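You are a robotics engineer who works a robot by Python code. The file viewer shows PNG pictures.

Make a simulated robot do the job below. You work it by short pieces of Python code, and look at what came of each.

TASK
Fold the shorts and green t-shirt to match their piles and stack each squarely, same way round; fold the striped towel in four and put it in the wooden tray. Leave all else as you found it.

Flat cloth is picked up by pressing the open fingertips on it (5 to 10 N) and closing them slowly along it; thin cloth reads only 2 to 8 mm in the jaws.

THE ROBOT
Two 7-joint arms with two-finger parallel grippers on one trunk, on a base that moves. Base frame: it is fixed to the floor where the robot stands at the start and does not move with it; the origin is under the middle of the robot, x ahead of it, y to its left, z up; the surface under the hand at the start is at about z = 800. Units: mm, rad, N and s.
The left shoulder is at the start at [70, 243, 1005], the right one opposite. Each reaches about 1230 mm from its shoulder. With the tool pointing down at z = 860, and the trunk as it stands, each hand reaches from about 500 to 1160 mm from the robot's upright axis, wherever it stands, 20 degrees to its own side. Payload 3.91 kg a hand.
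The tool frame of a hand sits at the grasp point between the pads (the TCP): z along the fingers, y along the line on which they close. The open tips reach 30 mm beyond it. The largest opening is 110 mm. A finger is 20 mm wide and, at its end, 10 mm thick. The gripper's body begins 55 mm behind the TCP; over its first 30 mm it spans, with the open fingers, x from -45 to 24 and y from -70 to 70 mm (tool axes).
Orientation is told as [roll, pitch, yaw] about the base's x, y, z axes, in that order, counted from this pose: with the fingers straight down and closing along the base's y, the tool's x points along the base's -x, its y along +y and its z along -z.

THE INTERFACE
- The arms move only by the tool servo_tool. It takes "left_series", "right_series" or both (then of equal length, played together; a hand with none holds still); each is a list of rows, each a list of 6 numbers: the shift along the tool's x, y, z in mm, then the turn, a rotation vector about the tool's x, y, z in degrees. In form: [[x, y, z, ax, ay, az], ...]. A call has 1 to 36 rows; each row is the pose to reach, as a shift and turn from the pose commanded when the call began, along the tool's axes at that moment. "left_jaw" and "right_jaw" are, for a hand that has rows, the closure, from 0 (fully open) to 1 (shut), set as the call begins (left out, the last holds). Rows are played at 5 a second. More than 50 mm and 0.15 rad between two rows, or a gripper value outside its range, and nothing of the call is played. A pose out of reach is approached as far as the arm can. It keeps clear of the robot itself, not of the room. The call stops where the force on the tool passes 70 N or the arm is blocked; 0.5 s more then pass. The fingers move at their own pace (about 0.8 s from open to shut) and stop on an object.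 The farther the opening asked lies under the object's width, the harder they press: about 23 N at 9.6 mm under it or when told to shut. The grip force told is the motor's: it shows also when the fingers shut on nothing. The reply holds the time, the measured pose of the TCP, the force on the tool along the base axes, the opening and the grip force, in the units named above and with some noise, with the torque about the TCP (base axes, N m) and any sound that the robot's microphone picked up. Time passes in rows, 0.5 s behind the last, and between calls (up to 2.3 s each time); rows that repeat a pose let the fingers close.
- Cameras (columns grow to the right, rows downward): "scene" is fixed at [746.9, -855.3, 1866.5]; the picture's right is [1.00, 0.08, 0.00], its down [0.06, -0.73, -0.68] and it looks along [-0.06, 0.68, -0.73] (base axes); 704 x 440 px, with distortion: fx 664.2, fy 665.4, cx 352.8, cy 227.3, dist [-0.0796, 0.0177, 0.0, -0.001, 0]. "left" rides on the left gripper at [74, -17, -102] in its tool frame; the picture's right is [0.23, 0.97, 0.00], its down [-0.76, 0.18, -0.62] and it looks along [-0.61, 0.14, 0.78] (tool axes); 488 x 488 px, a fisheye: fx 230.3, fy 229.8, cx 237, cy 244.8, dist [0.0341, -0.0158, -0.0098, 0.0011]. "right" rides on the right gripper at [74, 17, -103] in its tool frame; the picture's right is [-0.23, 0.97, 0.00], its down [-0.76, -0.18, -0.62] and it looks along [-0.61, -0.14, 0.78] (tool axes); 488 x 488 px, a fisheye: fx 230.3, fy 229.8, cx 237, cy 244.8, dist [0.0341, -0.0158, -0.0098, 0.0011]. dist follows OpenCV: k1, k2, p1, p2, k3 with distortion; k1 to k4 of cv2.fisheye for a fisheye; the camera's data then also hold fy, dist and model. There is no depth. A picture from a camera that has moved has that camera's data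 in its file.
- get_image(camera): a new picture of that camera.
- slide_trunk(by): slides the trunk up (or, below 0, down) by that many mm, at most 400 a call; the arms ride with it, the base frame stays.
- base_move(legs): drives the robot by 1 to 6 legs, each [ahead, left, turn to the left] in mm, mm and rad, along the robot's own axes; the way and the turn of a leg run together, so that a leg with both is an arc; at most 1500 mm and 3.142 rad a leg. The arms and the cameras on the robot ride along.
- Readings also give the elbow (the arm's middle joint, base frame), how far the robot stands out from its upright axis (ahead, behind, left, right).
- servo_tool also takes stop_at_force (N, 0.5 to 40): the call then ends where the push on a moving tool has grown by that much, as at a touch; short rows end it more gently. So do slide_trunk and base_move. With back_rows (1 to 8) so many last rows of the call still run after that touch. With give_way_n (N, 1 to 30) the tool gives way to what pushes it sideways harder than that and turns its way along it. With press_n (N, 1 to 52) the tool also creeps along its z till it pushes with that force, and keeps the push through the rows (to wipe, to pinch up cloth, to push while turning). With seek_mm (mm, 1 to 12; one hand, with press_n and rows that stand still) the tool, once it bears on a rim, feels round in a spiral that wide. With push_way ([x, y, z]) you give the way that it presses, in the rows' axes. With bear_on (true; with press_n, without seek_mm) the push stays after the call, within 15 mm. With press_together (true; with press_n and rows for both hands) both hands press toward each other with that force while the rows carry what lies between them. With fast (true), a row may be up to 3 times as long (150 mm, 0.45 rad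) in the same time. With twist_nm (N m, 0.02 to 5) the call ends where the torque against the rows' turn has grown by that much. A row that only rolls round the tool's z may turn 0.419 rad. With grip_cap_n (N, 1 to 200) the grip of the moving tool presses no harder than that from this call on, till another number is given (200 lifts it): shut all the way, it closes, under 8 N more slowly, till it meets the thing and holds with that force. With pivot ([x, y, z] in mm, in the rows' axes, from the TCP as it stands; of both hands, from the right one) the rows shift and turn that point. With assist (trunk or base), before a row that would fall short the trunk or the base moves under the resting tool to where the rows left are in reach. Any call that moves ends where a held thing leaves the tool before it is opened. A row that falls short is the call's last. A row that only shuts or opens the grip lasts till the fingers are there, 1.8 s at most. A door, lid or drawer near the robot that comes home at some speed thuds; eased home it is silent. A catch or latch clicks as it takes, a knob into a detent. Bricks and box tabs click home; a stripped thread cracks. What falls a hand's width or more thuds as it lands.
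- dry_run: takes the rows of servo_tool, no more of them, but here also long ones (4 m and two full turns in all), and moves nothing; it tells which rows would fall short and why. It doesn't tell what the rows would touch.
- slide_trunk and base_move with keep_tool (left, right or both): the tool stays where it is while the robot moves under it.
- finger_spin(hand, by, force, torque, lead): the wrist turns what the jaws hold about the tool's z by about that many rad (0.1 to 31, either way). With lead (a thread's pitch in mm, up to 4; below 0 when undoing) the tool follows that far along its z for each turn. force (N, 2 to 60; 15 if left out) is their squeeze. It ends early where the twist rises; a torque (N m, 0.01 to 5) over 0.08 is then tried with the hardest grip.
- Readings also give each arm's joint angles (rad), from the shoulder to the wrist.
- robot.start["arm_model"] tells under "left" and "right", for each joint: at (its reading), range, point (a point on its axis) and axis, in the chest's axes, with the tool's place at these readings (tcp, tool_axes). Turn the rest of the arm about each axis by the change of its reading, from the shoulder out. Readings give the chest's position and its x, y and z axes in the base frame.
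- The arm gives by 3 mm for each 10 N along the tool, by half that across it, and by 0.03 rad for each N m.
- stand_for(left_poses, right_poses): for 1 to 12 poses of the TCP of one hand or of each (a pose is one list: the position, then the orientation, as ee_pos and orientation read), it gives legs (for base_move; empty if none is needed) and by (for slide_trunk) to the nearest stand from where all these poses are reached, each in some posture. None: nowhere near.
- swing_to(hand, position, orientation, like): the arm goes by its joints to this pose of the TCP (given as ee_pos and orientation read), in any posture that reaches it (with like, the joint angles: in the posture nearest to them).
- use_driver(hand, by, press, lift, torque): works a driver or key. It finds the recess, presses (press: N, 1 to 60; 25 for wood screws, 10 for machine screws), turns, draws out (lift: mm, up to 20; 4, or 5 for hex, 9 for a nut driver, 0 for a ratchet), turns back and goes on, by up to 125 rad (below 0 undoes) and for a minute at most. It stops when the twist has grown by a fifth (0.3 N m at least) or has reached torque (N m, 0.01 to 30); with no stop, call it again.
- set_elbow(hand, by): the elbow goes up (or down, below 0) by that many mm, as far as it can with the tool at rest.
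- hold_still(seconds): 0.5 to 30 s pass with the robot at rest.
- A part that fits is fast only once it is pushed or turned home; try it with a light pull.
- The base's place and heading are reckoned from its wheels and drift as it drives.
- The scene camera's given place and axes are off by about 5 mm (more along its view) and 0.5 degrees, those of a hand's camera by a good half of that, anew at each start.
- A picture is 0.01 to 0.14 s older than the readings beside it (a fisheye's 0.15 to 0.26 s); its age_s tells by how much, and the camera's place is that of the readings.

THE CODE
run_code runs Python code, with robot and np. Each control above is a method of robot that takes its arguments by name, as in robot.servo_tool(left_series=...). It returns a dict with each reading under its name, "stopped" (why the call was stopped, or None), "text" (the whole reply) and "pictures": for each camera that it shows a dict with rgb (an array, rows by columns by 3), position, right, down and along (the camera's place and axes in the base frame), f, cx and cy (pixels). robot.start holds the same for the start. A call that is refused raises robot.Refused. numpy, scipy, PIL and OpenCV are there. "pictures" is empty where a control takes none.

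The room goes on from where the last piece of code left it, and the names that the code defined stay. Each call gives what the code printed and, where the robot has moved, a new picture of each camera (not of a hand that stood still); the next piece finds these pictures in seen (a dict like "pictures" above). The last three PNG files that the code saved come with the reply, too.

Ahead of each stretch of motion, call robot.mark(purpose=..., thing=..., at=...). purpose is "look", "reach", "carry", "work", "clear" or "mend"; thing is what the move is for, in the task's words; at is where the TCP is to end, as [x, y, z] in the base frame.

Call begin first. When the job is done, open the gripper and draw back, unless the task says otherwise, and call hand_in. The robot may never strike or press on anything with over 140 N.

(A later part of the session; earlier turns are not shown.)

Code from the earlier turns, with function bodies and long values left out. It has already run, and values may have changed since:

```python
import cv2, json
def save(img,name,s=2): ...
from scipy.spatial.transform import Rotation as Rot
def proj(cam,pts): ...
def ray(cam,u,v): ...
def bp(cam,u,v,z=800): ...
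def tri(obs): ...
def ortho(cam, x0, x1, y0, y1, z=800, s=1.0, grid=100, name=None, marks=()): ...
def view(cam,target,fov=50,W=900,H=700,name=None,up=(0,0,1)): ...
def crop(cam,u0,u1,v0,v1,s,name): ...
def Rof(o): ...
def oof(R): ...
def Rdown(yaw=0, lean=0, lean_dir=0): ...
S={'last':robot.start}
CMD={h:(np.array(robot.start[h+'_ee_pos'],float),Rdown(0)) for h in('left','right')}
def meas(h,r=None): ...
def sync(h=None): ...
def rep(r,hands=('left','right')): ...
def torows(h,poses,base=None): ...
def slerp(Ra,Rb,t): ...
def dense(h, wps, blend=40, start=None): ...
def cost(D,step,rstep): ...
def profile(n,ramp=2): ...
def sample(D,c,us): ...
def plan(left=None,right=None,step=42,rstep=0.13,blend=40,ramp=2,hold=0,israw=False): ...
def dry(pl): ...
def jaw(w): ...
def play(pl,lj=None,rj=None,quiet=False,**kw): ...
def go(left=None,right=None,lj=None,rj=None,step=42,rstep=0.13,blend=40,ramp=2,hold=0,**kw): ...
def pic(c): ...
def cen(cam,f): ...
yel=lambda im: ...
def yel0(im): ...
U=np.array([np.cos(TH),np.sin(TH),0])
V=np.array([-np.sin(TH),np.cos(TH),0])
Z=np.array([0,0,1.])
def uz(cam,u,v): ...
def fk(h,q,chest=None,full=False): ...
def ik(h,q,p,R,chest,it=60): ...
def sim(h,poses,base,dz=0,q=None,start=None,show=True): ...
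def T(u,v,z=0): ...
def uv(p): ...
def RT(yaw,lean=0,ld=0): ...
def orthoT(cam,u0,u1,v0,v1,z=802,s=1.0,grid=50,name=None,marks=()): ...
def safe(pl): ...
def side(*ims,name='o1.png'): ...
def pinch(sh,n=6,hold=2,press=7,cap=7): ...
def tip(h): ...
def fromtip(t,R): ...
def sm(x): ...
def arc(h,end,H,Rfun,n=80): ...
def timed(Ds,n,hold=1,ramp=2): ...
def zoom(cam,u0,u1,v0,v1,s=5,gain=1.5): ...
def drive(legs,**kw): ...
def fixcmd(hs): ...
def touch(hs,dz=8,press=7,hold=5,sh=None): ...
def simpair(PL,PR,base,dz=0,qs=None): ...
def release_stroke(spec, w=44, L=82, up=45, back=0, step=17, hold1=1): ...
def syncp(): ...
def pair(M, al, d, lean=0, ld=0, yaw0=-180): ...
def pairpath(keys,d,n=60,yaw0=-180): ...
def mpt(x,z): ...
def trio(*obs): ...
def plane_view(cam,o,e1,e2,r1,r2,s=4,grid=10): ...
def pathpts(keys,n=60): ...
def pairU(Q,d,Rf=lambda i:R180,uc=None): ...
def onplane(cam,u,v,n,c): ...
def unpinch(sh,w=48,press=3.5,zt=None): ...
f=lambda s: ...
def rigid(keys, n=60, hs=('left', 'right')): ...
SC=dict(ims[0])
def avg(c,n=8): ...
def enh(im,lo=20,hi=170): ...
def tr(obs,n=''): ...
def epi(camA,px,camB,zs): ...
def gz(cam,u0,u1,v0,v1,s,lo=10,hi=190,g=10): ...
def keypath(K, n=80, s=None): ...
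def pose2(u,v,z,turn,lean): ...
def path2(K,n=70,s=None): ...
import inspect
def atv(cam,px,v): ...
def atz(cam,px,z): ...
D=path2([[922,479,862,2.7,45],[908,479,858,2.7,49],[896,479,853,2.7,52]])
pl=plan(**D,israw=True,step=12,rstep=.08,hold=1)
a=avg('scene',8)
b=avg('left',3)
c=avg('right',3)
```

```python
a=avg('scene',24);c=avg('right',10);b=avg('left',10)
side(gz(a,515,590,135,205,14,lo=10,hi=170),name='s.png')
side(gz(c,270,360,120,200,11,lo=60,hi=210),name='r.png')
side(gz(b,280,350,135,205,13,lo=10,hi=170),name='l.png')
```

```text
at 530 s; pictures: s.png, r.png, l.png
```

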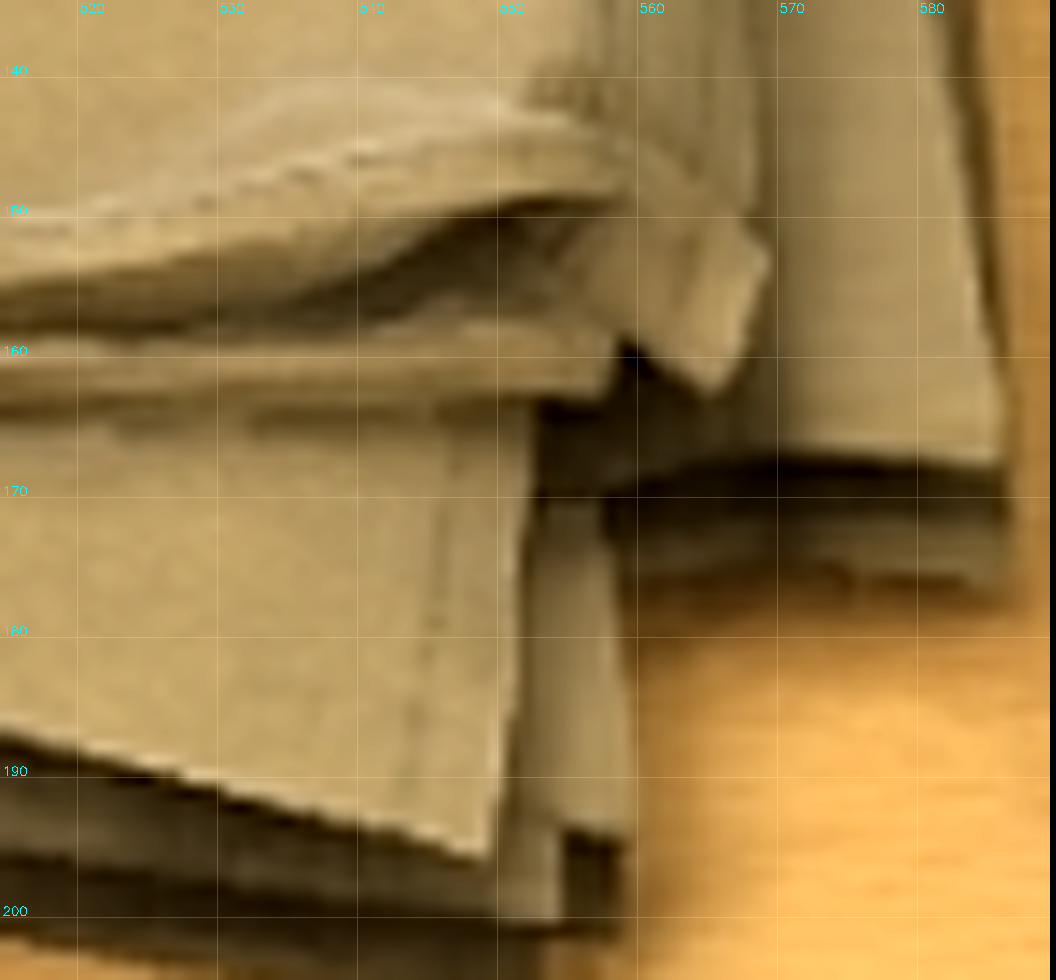

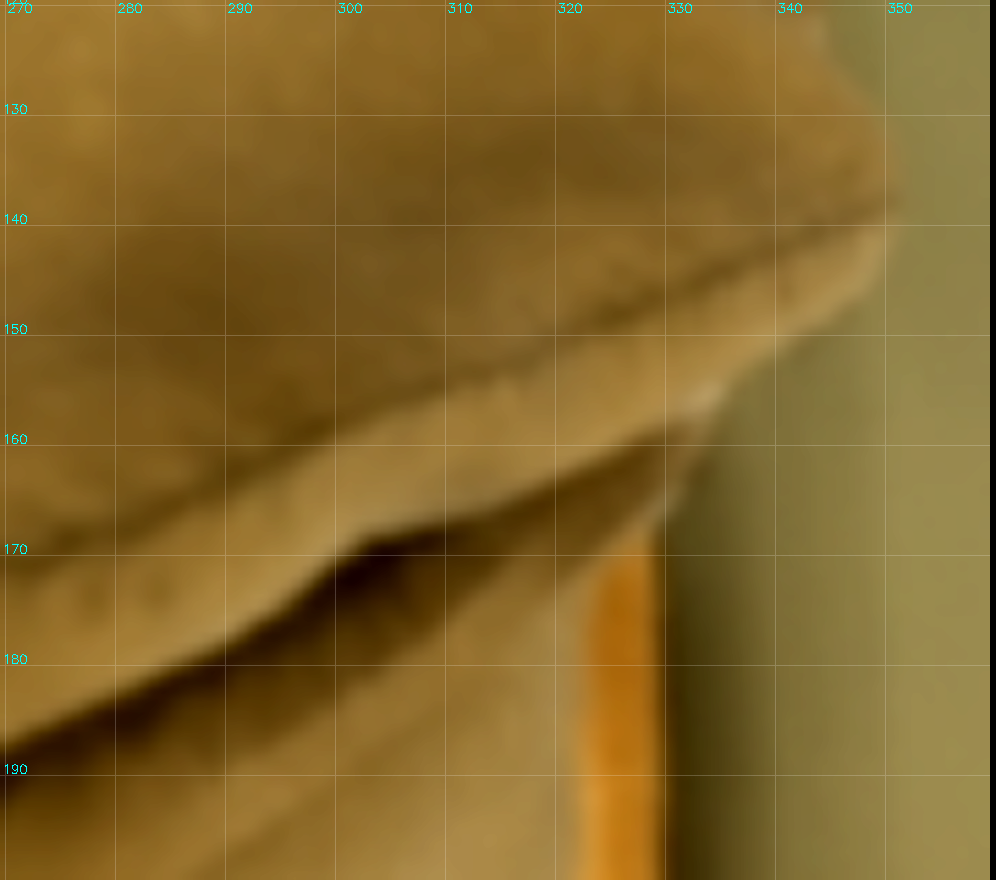

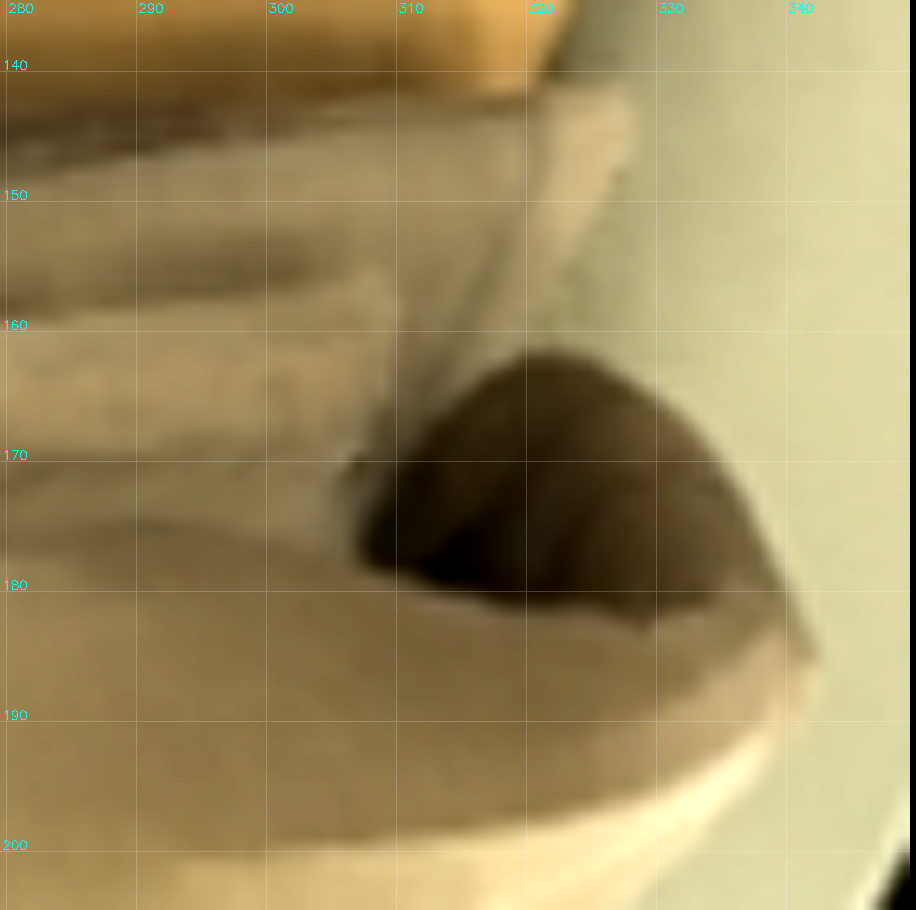

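```python
for n,cc in(('a',a),('b',b),('c',c)): print(n,uv(cc['position']).round(),cc['position'][2].round())
for px in[(341,185),(333,168),(322,162),(314,167),(307,177),(310,157),(306,170),(327,142),(321,160)]:
    print('L',px,[atz(b,px,z).tolist() for z in(826,832,840,860,880,890)])
for px in[(351,138),(336,155),(329,167),(322,174),(318,231)]:
    print('R',px,[atz(c,px,z).tolist() for z in(830,840,850,860,880,890)])
for px in[(556,145),(569,153),(565,162),(558,159),(557,163),(552,164),(549,196),(586,167),(559,194)]:
    print('S',px,[atz(a,px,z).tolist() for z in(826,840,850,860,880,890)])
```

```text
a [ 795. -811.] 1866.0
b [779. 664.] 920.0
c [785. 388.] 957.0
L (341, 185) [[1549, 484, 826], [1500, 495, 832], [1435, 510, 840], [1272, 548, 860], [1109, 587, 880], [1027, 606, 890]]
L (333, 168) [[1287, 570, 826], [1255, 576, 832], [1212, 584, 840], [1104, 604, 860], [997, 624, 880], [943, 634, 890]]
L (322, 162) [[1171, 592, 826], [1146, 596, 832], [1113, 602, 840], [1030, 618, 860], [947, 633, 880], [906, 641, 890]]
L (314, 167) [[1136, 585, 826], [1113, 590, 832], [1083, 597, 840], [1007, 613, 860], [932, 630, 880], [894, 638, 890]]
L (307, 177) [[1121, 569, 826], [1099, 575, 832], [1070, 583, 840], [998, 603, 860], [926, 623, 880], [889, 633, 890]]
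L (310, 157) [[1094, 605, 826], [1074, 608, 832], [1048, 613, 840], [981, 626, 860], [914, 638, 880], [881, 645, 890]]
L (306, 170) [[1101, 583, 826], [1080, 588, 832], [1053, 595, 840], [985, 612, 860], [917, 629, 880], [883, 638, 890]]
L (327, 142) [[1149, 629, 826], [1126, 631, 832], [1094, 634, 840], [1016, 642, 860], [938, 649, 880], [899, 653, 890]]
L (321, 160) [[1159, 596, 826], [1135, 600, 832], [1103, 606, 840], [1022, 621, 860], [942, 635, 880], [902, 642, 890]]
R (351, 138) [[1262, 461, 830], [1225, 455, 840], [1187, 450, 850], [1149, 444, 860], [1074, 432, 880], [1036, 427, 890]]
R (336, 155) [[1160, 419, 830], [1130, 416, 840], [1101, 414, 850], [1071, 411, 860], [1012, 407, 880], [982, 404, 890]]
R (329, 167) [[1124, 398, 830], [1097, 397, 840], [1071, 396, 850], [1044, 396, 860], [990, 394, 880], [964, 393, 890]]
R (322, 174) [[1095, 388, 830], [1070, 388, 840], [1046, 388, 850], [1022, 388, 860], [973, 388, 880], [948, 388, 890]]
R (318, 231) [[1079, 309, 830], [1056, 315, 840], [1032, 321, 850], [1009, 328, 860], [963, 340, 880], [940, 346, 890]]
S (556, 145) [[1114, 499, 826], [1110, 481, 840], [1107, 469, 850], [1104, 456, 860], [1098, 431, 880], [1095, 418, 890]]
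S (569, 153) [[1144, 473, 826], [1139, 456, 840], [1136, 443, 850], [1132, 431, 860], [1126, 406, 880], [1122, 394, 890]]
S (565, 162) [[1131, 438, 826], [1127, 421, 840], [1123, 409, 850], [1120, 397, 860], [1114, 373, 880], [1111, 361, 890]]
S (558, 159) [[1115, 446, 826], [1111, 429, 840], [1108, 417, 850], [1105, 405, 860], [1099, 381, 880], [1095, 369, 890]]
S (557, 163) [[1112, 431, 826], [1107, 414, 840], [1104, 402, 850], [1101, 391, 860], [1095, 367, 880], [1092, 355, 890]]
S (552, 164) [[1099, 426, 826], [1095, 409, 840], [1092, 397, 850], [1089, 385, 860], [1084, 362, 880], [1081, 350, 890]]
S (549, 196) [[1085, 313, 826], [1081, 298, 840], [1079, 288, 850], [1076, 277, 860], [1070, 255, 880], [1067, 244, 890]]
S (586, 167) [[1180, 427, 826], [1175, 410, 840], [1171, 398, 850], [1167, 386, 860], [1160, 363, 880], [1156, 351, 890]]
S (559, 194) [[1109, 323, 826], [1104, 308, 840], [1101, 297, 850], [1098, 286, 860], [1092, 265, 880], [1089, 254, 890]]
at 530 s; pictures: none, as the robot has not moved
```

```python
side(gz(SC,455,600,95,215,8,lo=10,hi=170),name='s0.png')
side(gz(a,455,600,95,215,8,lo=10,hi=170),name='s.png')
side(gz(c,180,360,120,250,6,lo=40,hi=220),name='r.png')
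```

```text
at 530 s; pictures: s0.png, s.png, r.png
```

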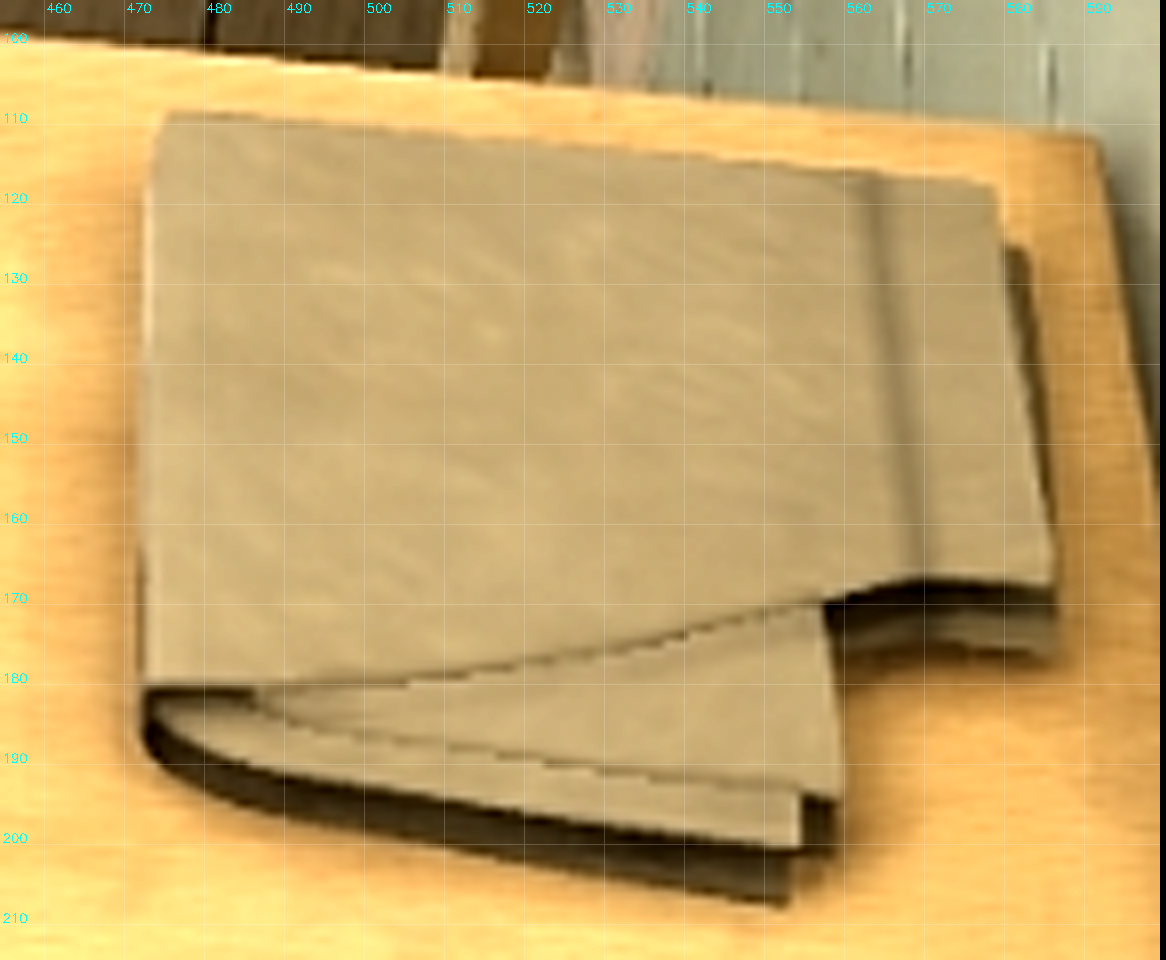

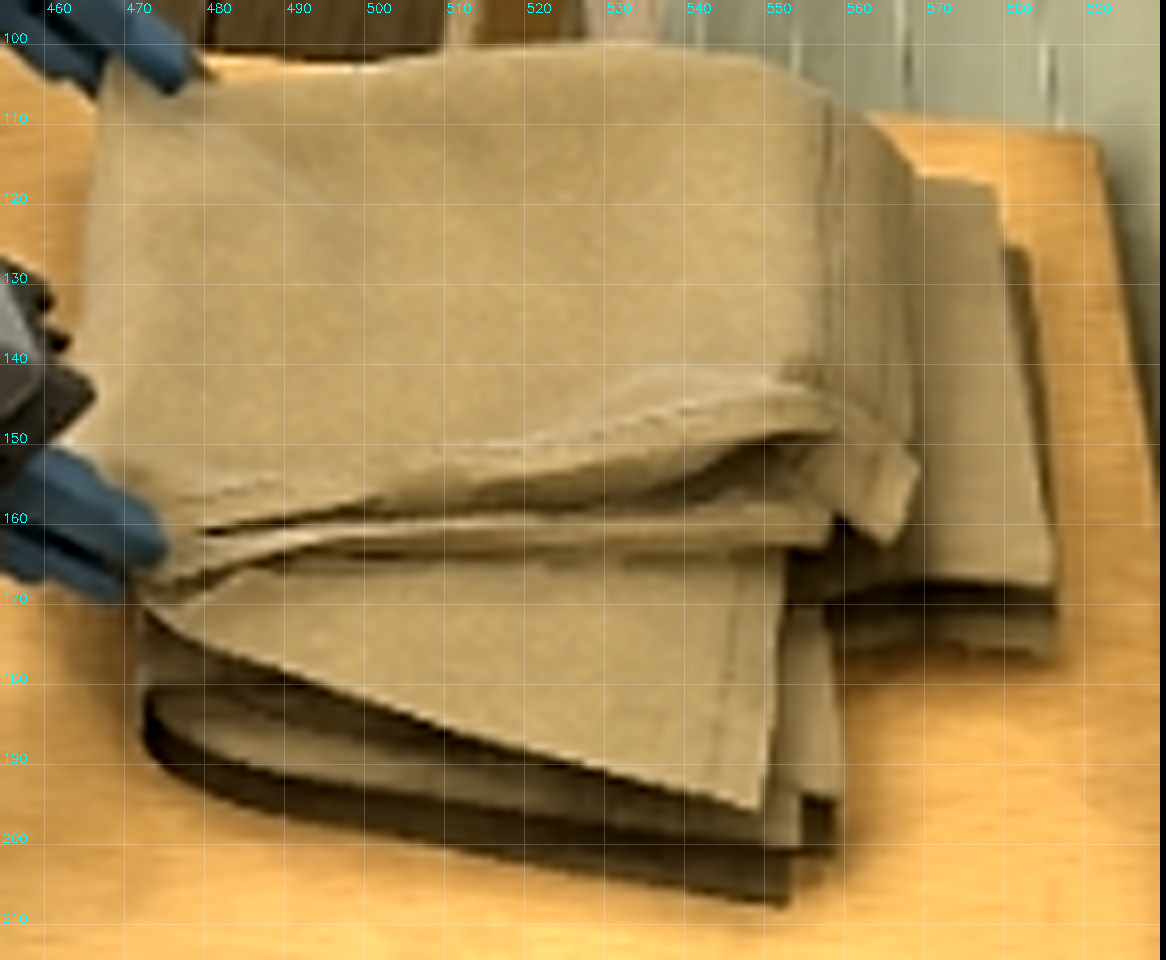

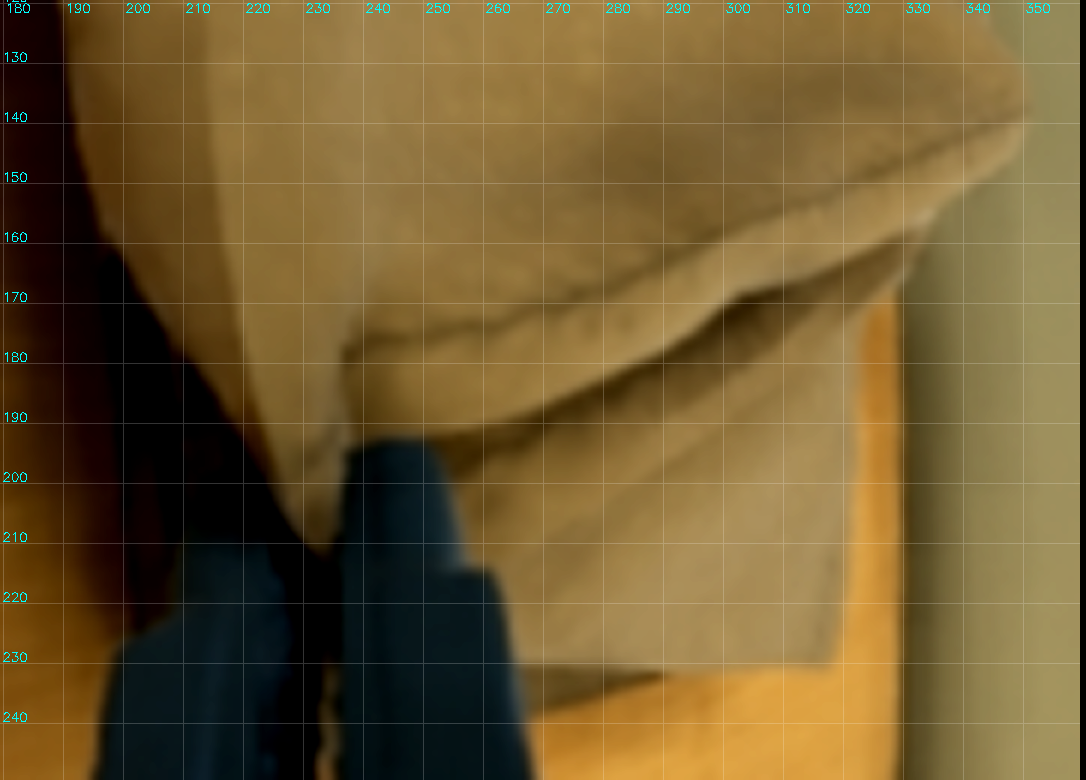

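```python
def sgR(h,phi,kap,tau):
    s=1 if h=='right' else -1
    f,k,t=np.radians([phi,kap,tau])
    d=-np.cos(f)*U-np.sin(f)*Z;n=-np.sin(f)*U+np.cos(f)*Z;vin=s*V
    vi=np.cos(t)*vin-np.sin(t)*n
    z=np.cos(k)*vi-np.sin(k)*d;x=-(np.cos(k)*d+np.sin(k)*vi);y=np.cross(z,x)
    return np.column_stack([x,y,z])
def sg(h,u,v,z,phi,kap,tau,back=0):
    R=sgR(h,phi,kap,tau);return (T(u,v,z)-back*R[:,2],R)
def ext(h,P,op=40):
    p,R=P;out={}
    cam=np.array([74,-17 if h=='left' else 17,-102.])
    body=np.array([[x,y,z] for x in(-45,24) for y in(-70,70) for z in(-55,-85)],float)
    tips=np.array([[x,y,30] for x in(-10,10) for y in(-op/2-10,op/2+10)],float)
    for n,Q in(('body',body),('tips',tips),('cam',cam[None]),('wrist',np.array([[0,0,-200.]]))):
        W=p+Q@R.T;q=np.c_[W@U,W@V,W[:,2]];out[n]=(q.min(0).round().astype(int).tolist(),q.max(0).round().astype(int).tolist())
    return out
for h,q in(('left',(1100,595,865)),('right',(1100,420,865))):
    P=sg(h,*q,-55,40,10);print(h,ext(h,P))
    print(np.degrees(Rot.from_matrix(CMD[h][1].T@P[1]).as_rotvec()).round())
    P=sg(h,1137,q[1],850,-5,40,35);print(h,'final',ext(h,P))
print(S['last']['text'])
```

```text
left {'body': ([998, 596, 845], [1155, 686, 981]), 'tips': ([1078, 561, 824], [1137, 584, 869]), 'cam': ([1099, 722, 875], [1099, 722, 875]), 'wrist': ([1048, 746, 986], [1048, 746, 986])}
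[ 21. -51.   3.]
left final {'body': ([1045, 566, 807], [1128, 701, 956]), 'tips': ([1145, 554, 808], [1165, 599, 863]), 'cam': ([1133, 708, 909], [1133, 708, 909]), 'wrist': ([1017, 721, 949], [1017, 721, 949])}
right {'body': ([998, 329, 845], [1155, 419, 981]), 'tips': ([1078, 431, 824], [1137, 454, 869]), 'cam': ([1099, 293, 875], [1099, 293, 875]), 'wrist': ([1048, 269, 986], [1048, 269, 986])}
[ -45.   22. -164.]
right final {'body': ([1045, 314, 807], [1128, 449, 956]), 'tips': ([1145, 416, 808], [1165, 461, 863]), 'cam': ([1133, 307, 909], [1133, 307, 909]), 'wrist': ([1017, 294, 949], [1017, 294, 949])}
time: 529.5
left_ee_pos: [904.9, 539.6, 872.8]
left_orientation: [0.906, -0.023, -1.609]
left_force: [1.5, -0.2, 0.6]
left_torque: [-0.04, 0.03, 0.0]
left_grip_width: 5.7
left_finger_force: 17.7
left_joint angles: [1.635, 0.85, -1.883, 2.166, 0.501, -1.206, 0.058]
left_elbow: [604.0, 1012.0, 1120.0]
right_ee_pos: [893.6, 305.3, 870.4]
right_orientation: [0.906, 0.129, -1.244]
right_force: [-0.2, -0.3, -0.9]
right_torque: [0.03, -0.15, -0.03]
right_grip_width: 4.8
right_finger_force: 23.1
right_joint angles: [1.337, 0.82, -1.538, 2.135, -2.58, 1.005, -0.291]
right_elbow: [574.0, -226.0, 1016.0]
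left joints allow a turn about the tool's z of: [3.491, -4.538]
right joints allow a turn about the tool's z of: [4.363, -3.665]
trunk travel left (down, up): [-551.0, 389.0]
robot x, y, heading: [133.2, 397.9, -0.027]
stands out: [800.0, 270.0, 710.0, 690.0]
chest position: [145.1, 398.0, 1106.2]
chest axes: [[0.9996, -0.0254, -0.0095], [0.0254, 0.9997, -0.0002], [0.0095, -0.0001, 1.0]]
at 530 s; pictures: none, as the robot has not moved
```

```python
W={}
for h,q,vm in(('left',(1100,595,865),630),('right',(1100,420,865),335)):
    p,R=CMD[h];P=sg(h,*q,-55,40,10,back=85)
    w1=(p-50*R[:,2]+8*Z,R)
    w2=(T(940,vm,965),slerp(R,P[1],.5))
    W[h]=[w1,w2,P]
pl=plan(W['left'],W['right'],step=38,rstep=.135,blend=30,hold=1)
for h in pl:
    print(h,len(pl[h]));
    for P in pl[h][::3]:
        e=ext(h,P,34);print('  ',e['tips'],e['body'][0][2],e['body'][1][0],e['cam'][0])
pl2={h:[CMD[h]]*3+pl[h] for h in pl}
safe(pl2)
```

```text
left 27
   ([876, 580, 836], [910, 601, 879]) 855 870 [777, 664, 924]
   ([852, 580, 862], [886, 601, 905]) 881 846 [754, 665, 951]
   ([869, 588, 887], [906, 608, 929]) 909 872 [784, 689, 974]
   ([897, 596, 902], [938, 616, 944]) 926 912 [829, 712, 987]
   ([925, 604, 916], [971, 624, 958]) 941 953 [875, 734, 996]
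   ([958, 610, 914], [1006, 631, 956]) 939 998 [925, 751, 988]
   ([992, 615, 902], [1042, 636, 944]) 926 1043 [976, 765, 969]
   ([1025, 620, 889], [1078, 642, 931]) 911 1088 [1026, 776, 948]
   ([1055, 625, 879], [1109, 647, 920]) 898 1128 [1071, 785, 929]
right 27
   ([868, 351, 838], [909, 376, 883]) 852 889 [779, 385, 964]
   ([863, 333, 879], [898, 368, 925]) 889 874 [753, 363, 984]
   ([895, 330, 894], [916, 374, 944]) 895 885 [763, 342, 971]
   ([918, 331, 911], [943, 377, 960]) 910 918 [785, 315, 959]
   ([936, 336, 926], [976, 377, 967]) 930 967 [822, 284, 949]
   ([962, 343, 928], [1010, 381, 956]) 943 1013 [876, 258, 933]
   ([993, 353, 916], [1044, 384, 940]) 938 1051 [940, 238, 921]
   ([1025, 364, 896], [1079, 384, 931]) 913 1094 [1009, 228, 919]
   ([1055, 368, 879], [1109, 388, 921]) 898 1129 [1070, 228, 925]
at 530 s; pictures: scene
```

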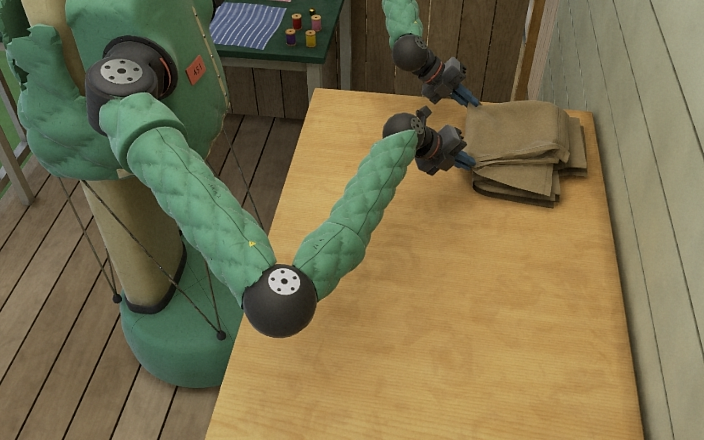

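```python
robot.mark(purpose='clear',thing='shorts',at=[float(x) for x in W['left'][0][0]])
pa={h:[CMD[h]]*2+[(CMD[h][0]+(W[h][0][0]-CMD[h][0])*t,CMD[h][1]) for t in(.12,.4,.75,1)] for h in W}
r=play(pa,lj=32,rj=32)
robot.mark(purpose='mend',thing='shorts',at=[float(x) for x in W['left'][2][0]])
pl=plan(W['left'][1:],W['right'][1:],step=38,rstep=.135,blend=45,hold=1)
r=play(safe(pl))
a=avg('scene',8);b=avg('left',4);c=avg('right',4)
side(gz(a,455,600,95,215,8,lo=10,hi=170),name='s.png')
side(zoom(b,0,488,0,330,2,1.3),name='l.png');side(zoom(c,0,488,0,330,2,1.3),name='r.png')
```

```text
t=531.9 stop=None
  left p=[866.1 541.2 911.3] o=[ 51.8  -1.3 -92.2] F=[0.2 0.1 0.1] w=31.8 g=0.0 err=[ 0.4 -0.1 -0.4]
  right p=[858.4 288.5 909.1] o=[ 51.8   7.5 -71.3] F=[-0.9 -0.1 -1.2] w=31.6 g=0.1 err=[ 0.2 -0.4  0.5]
  > left joints allow a turn about the tool's z of: [3.491, -4.538]
  > right joints allow a turn about the tool's z of: [4.363, -3.665]
t=538.1 stop=None
  left p=[1114.4  595.2  916.2] o=[  43.2  -34.1 -133.4] F=[ 0.3 -0.3  0.2] w=31.8 g=0.1 err=[ 0.3 -0.8 -0. ]
  right p=[1096.6  292.7  916.5] o=[-43.  -34.3 126.4] F=[0.2 0.3 0. ] w=31.6 g=0.0 err=[-0.  -0.5  0.3]
  > left joints allow a turn about the tool's z of: [1.222, -5.061]
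  > right joints allow a turn about the tool's z of: [5.411, -0.524]
at 538 s; pictures: scene, right, left, s.png, l.png, r.png
```

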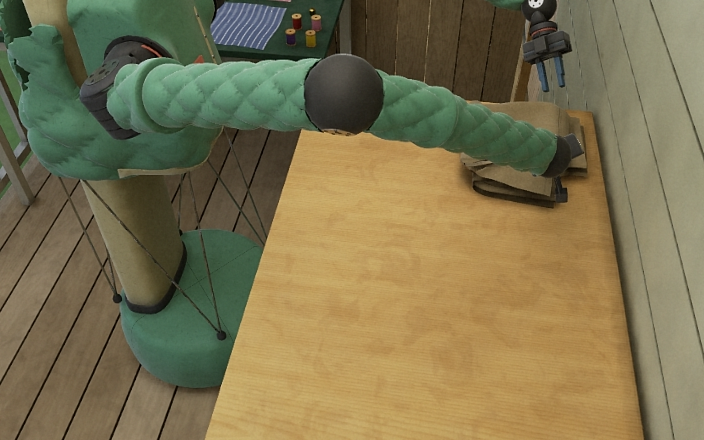

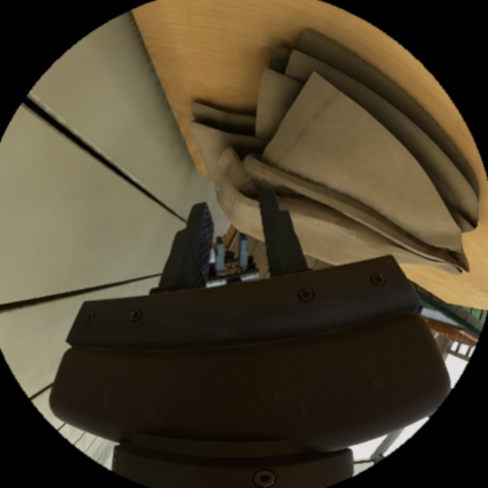

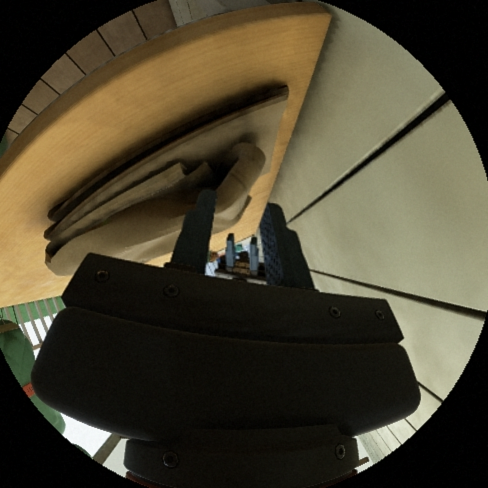

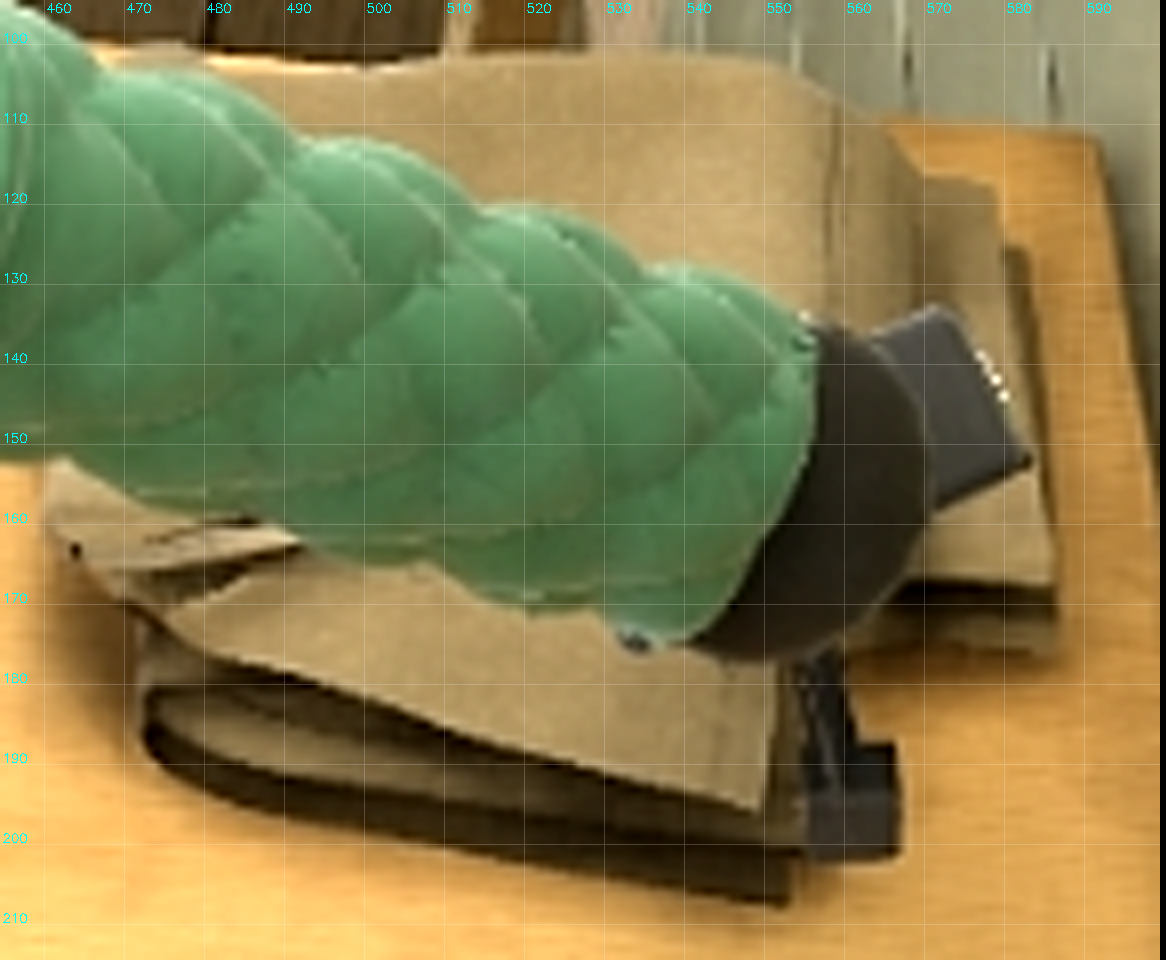

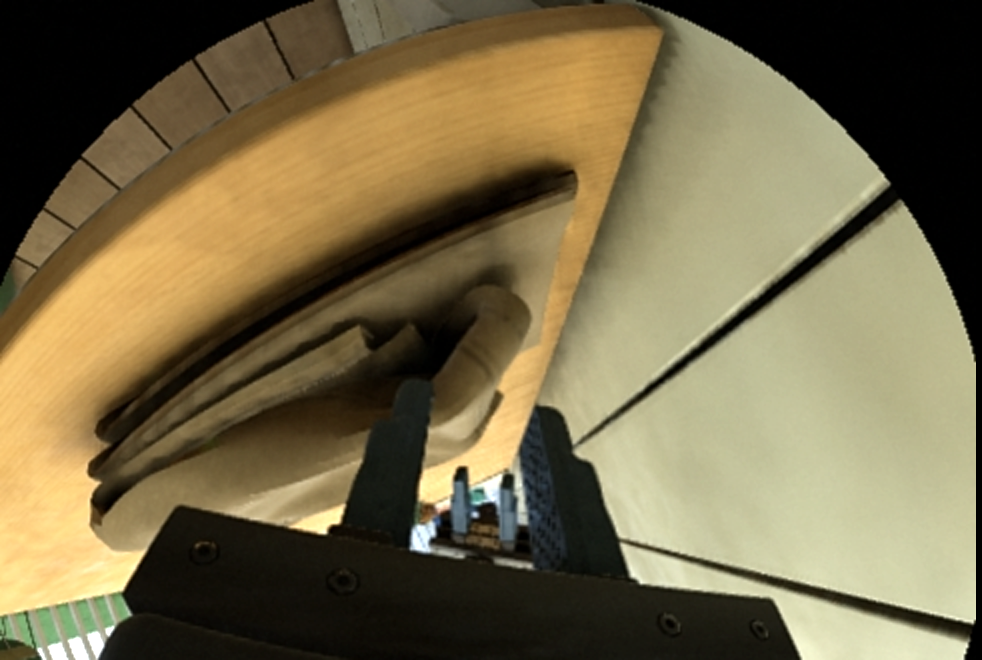

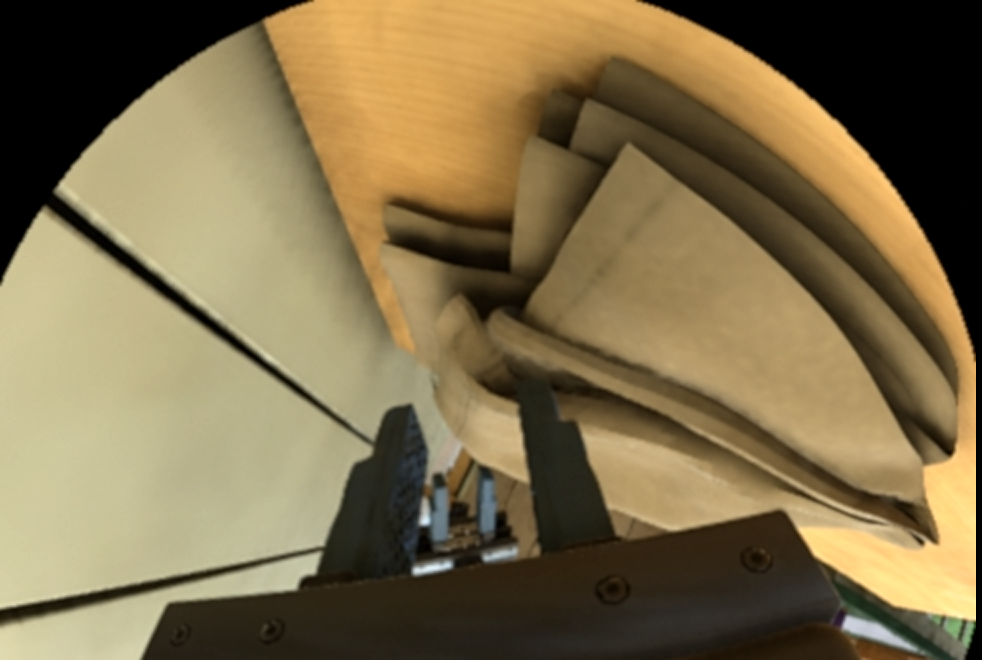

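```python
b=avg('left',12);c=avg('right',12)
def persp(cam,target,fov=60,W_=1200,H_=700,lo=10,hi=170):
    o=cam['position'];f=target-o;f/=np.linalg.norm(f);r=np.cross(f,Z);r/=np.linalg.norm(r);d=np.cross(f,r)
    F=W_/2/np.tan(np.radians(fov/2));xx,yy=np.meshgrid(np.arange(W_)-W_/2,np.arange(H_)-H_/2)
    P=o+100*(f+xx[...,None]/F*r+yy[...,None]/F*d)
    px=np.asarray(proj(cam,P.reshape(-1,3))).reshape(H_,W_,2).astype(np.float32)
    return enh(cv2.remap(cam['rgb'],px[...,0],px[...,1],cv2.INTER_CUBIC),lo,hi)
side(persp(c,T(1040,405,850),80),name='r.png');side(persp(b,T(1040,600,850),80,hi=140),name='l.png')
```

```text
at 538 s; pictures: r.png, l.png
```

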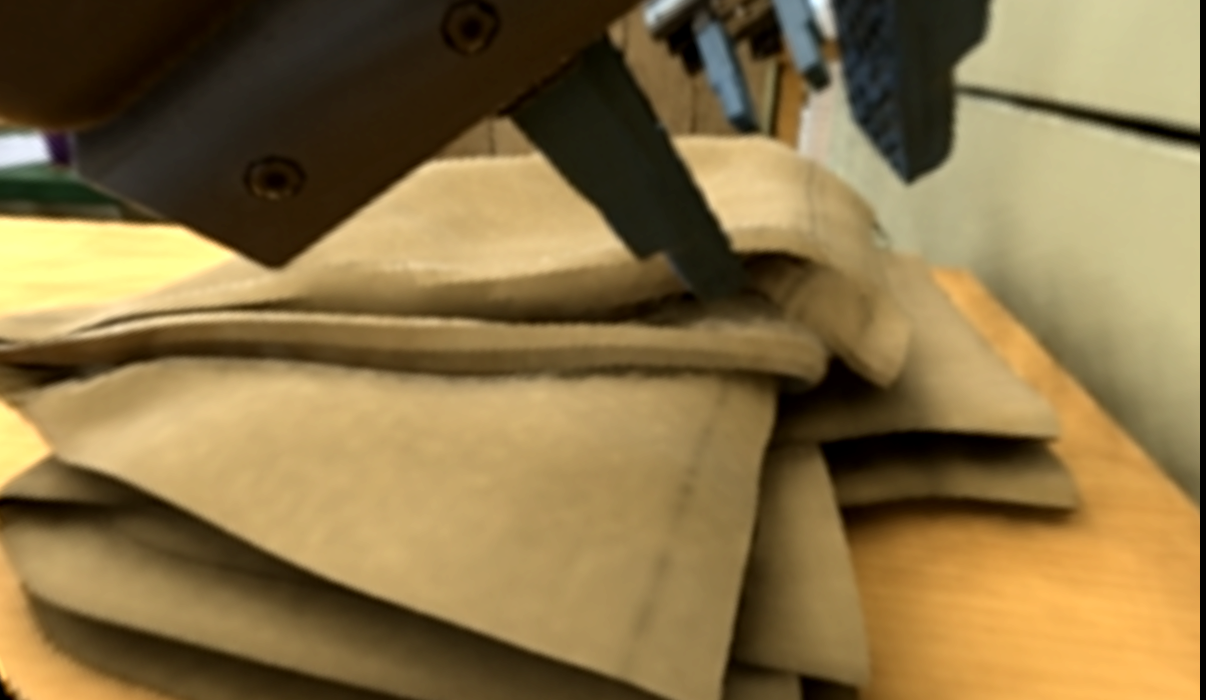

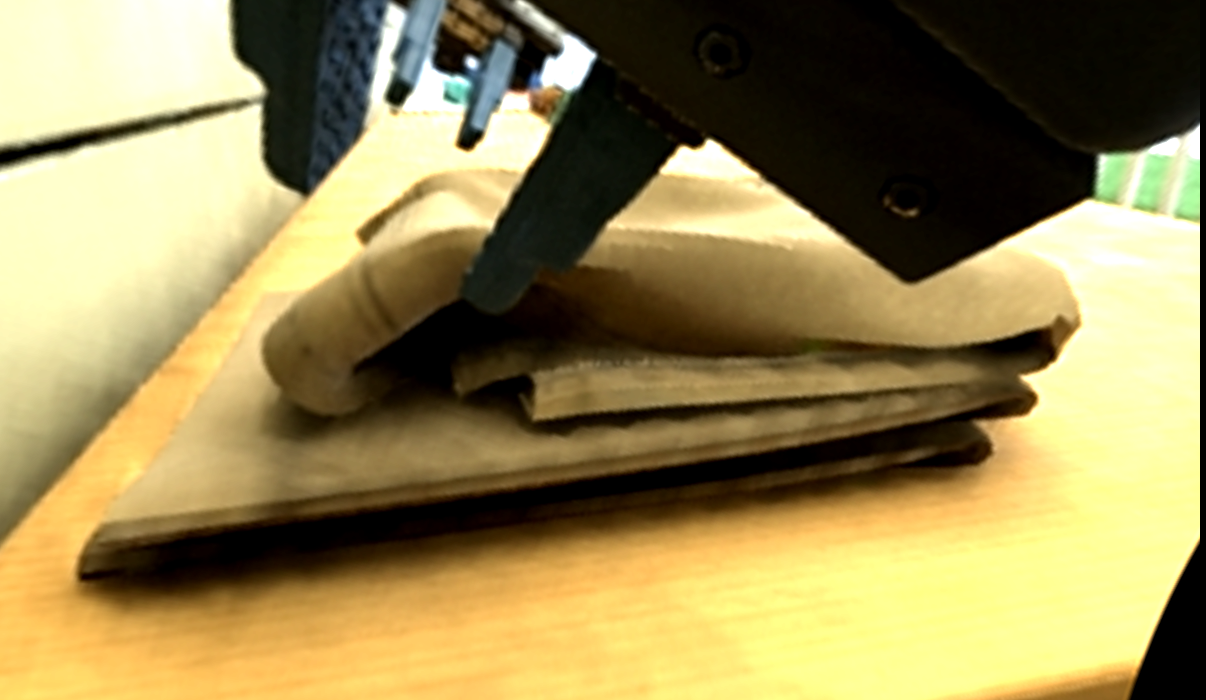

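```python
for n,cc in(('b',b),('c',c)): print(n,uv(cc['position']).round(),cc['position'][2].round())
im=plane_view(c,T(0,400,0),U,Z,(960,1180),(800,910),s=5,grid=10);side(enh(im,10,170),name='r.png')
im=plane_view(b,T(0,600,0),U,Z,(960,1180),(800,910),s=5,grid=10);side(enh(im,10,140),name='l.png')
side(gz(c,205,305,130,230,10,lo=20,hi=170),name='r2.png')
```

```text
b [1076.  785.] 927.0
c [1076.  228.] 927.0
at 538 s; pictures: r.png, l.png, r2.png
```

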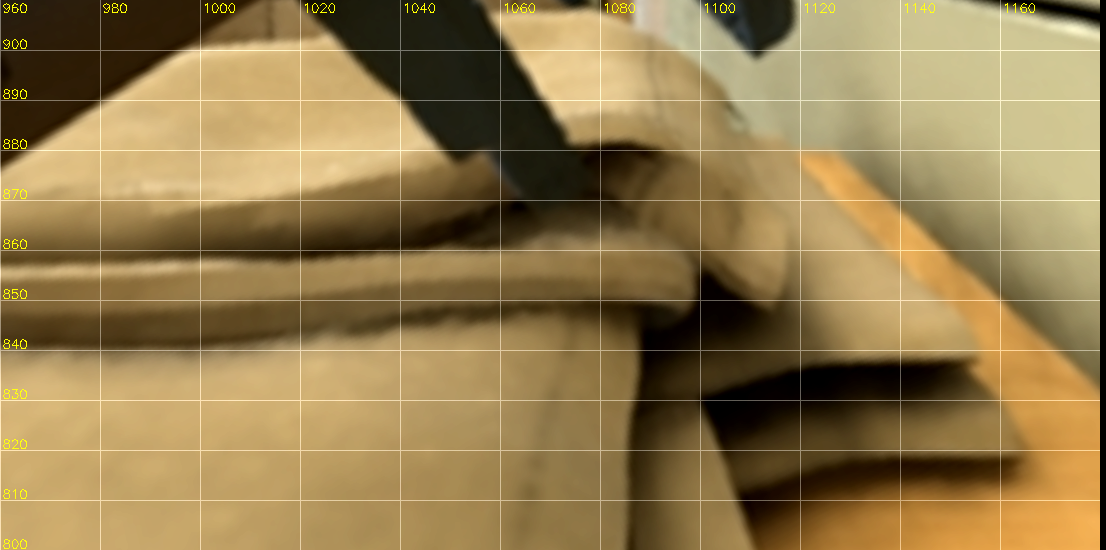

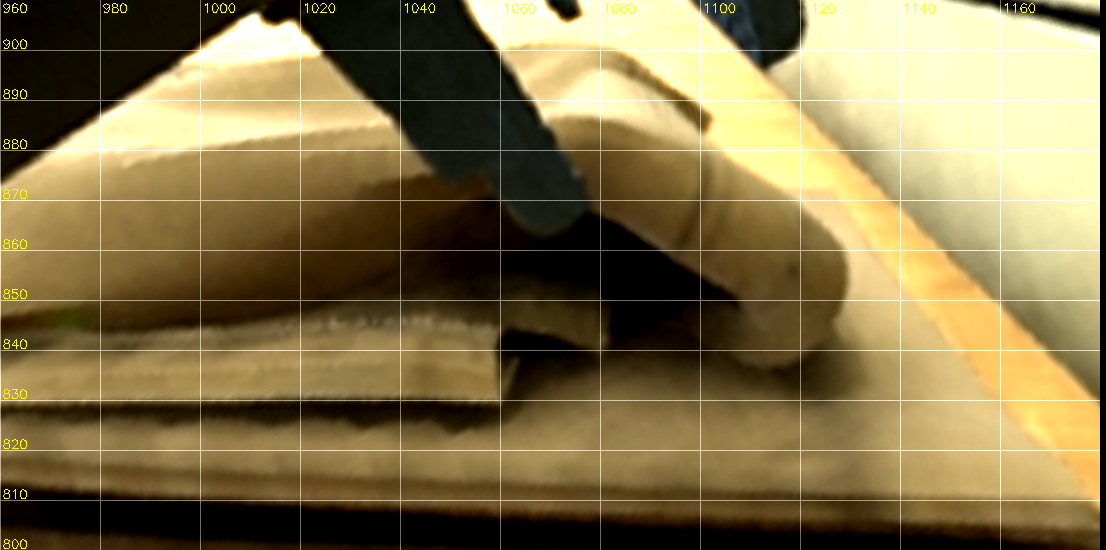

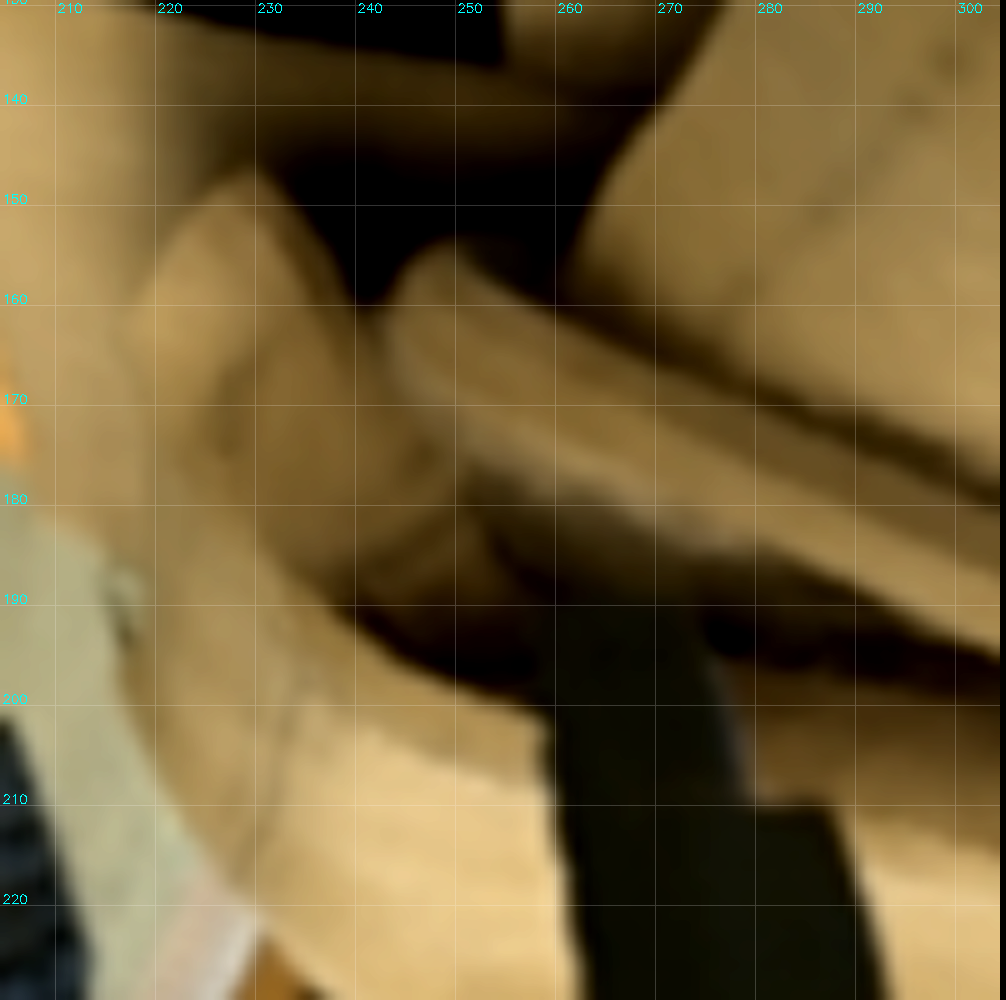

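```python
def avgf(cn,n):
    ps=[pic(cn) for _ in range(n)];cam=dict(ps[-1]);cam['rgb']=np.mean([p['rgb'].astype(np.float32) for p in ps],0);return cam
bf=avgf('left',40);cf=avgf('right',40)
def perspf(cam,target,fov=60,W_=1200,H_=700,gam=.5,lo=0,hi=150):
    o=cam['position'];f=target-o;f/=np.linalg.norm(f);r=np.cross(f,Z);r/=np.linalg.norm(r);d=np.cross(f,r)
    F=W_/2/np.tan(np.radians(fov/2));xx,yy=np.meshgrid(np.arange(W_)-W_/2,np.arange(H_)-H_/2)
    P=o+100*(f+xx[...,None]/F*r+yy[...,None]/F*d)
    px=np.asarray(proj(cam,P.reshape(-1,3))).reshape(H_,W_,2).astype(np.float32)
    im=cv2.remap(cam['rgb'].astype(np.float32),px[...,0],px[...,1],cv2.INTER_CUBIC)
    return (np.clip((im-lo)/(hi-lo),0,1)**gam*255).astype(np.uint8)
side(perspf(cf,T(1085,405,858),34,gam=.7,lo=8,hi=160),name='r.png');side(perspf(bf,T(1085,600,855),34,gam=.6,lo=3,hi=90),name='l.png')
side(perspf(cf,T(920,380,848),34,gam=.8,lo=8,hi=170),name='r2.png')
```

```text
at 538 s; pictures: r.png, l.png, r2.png
```

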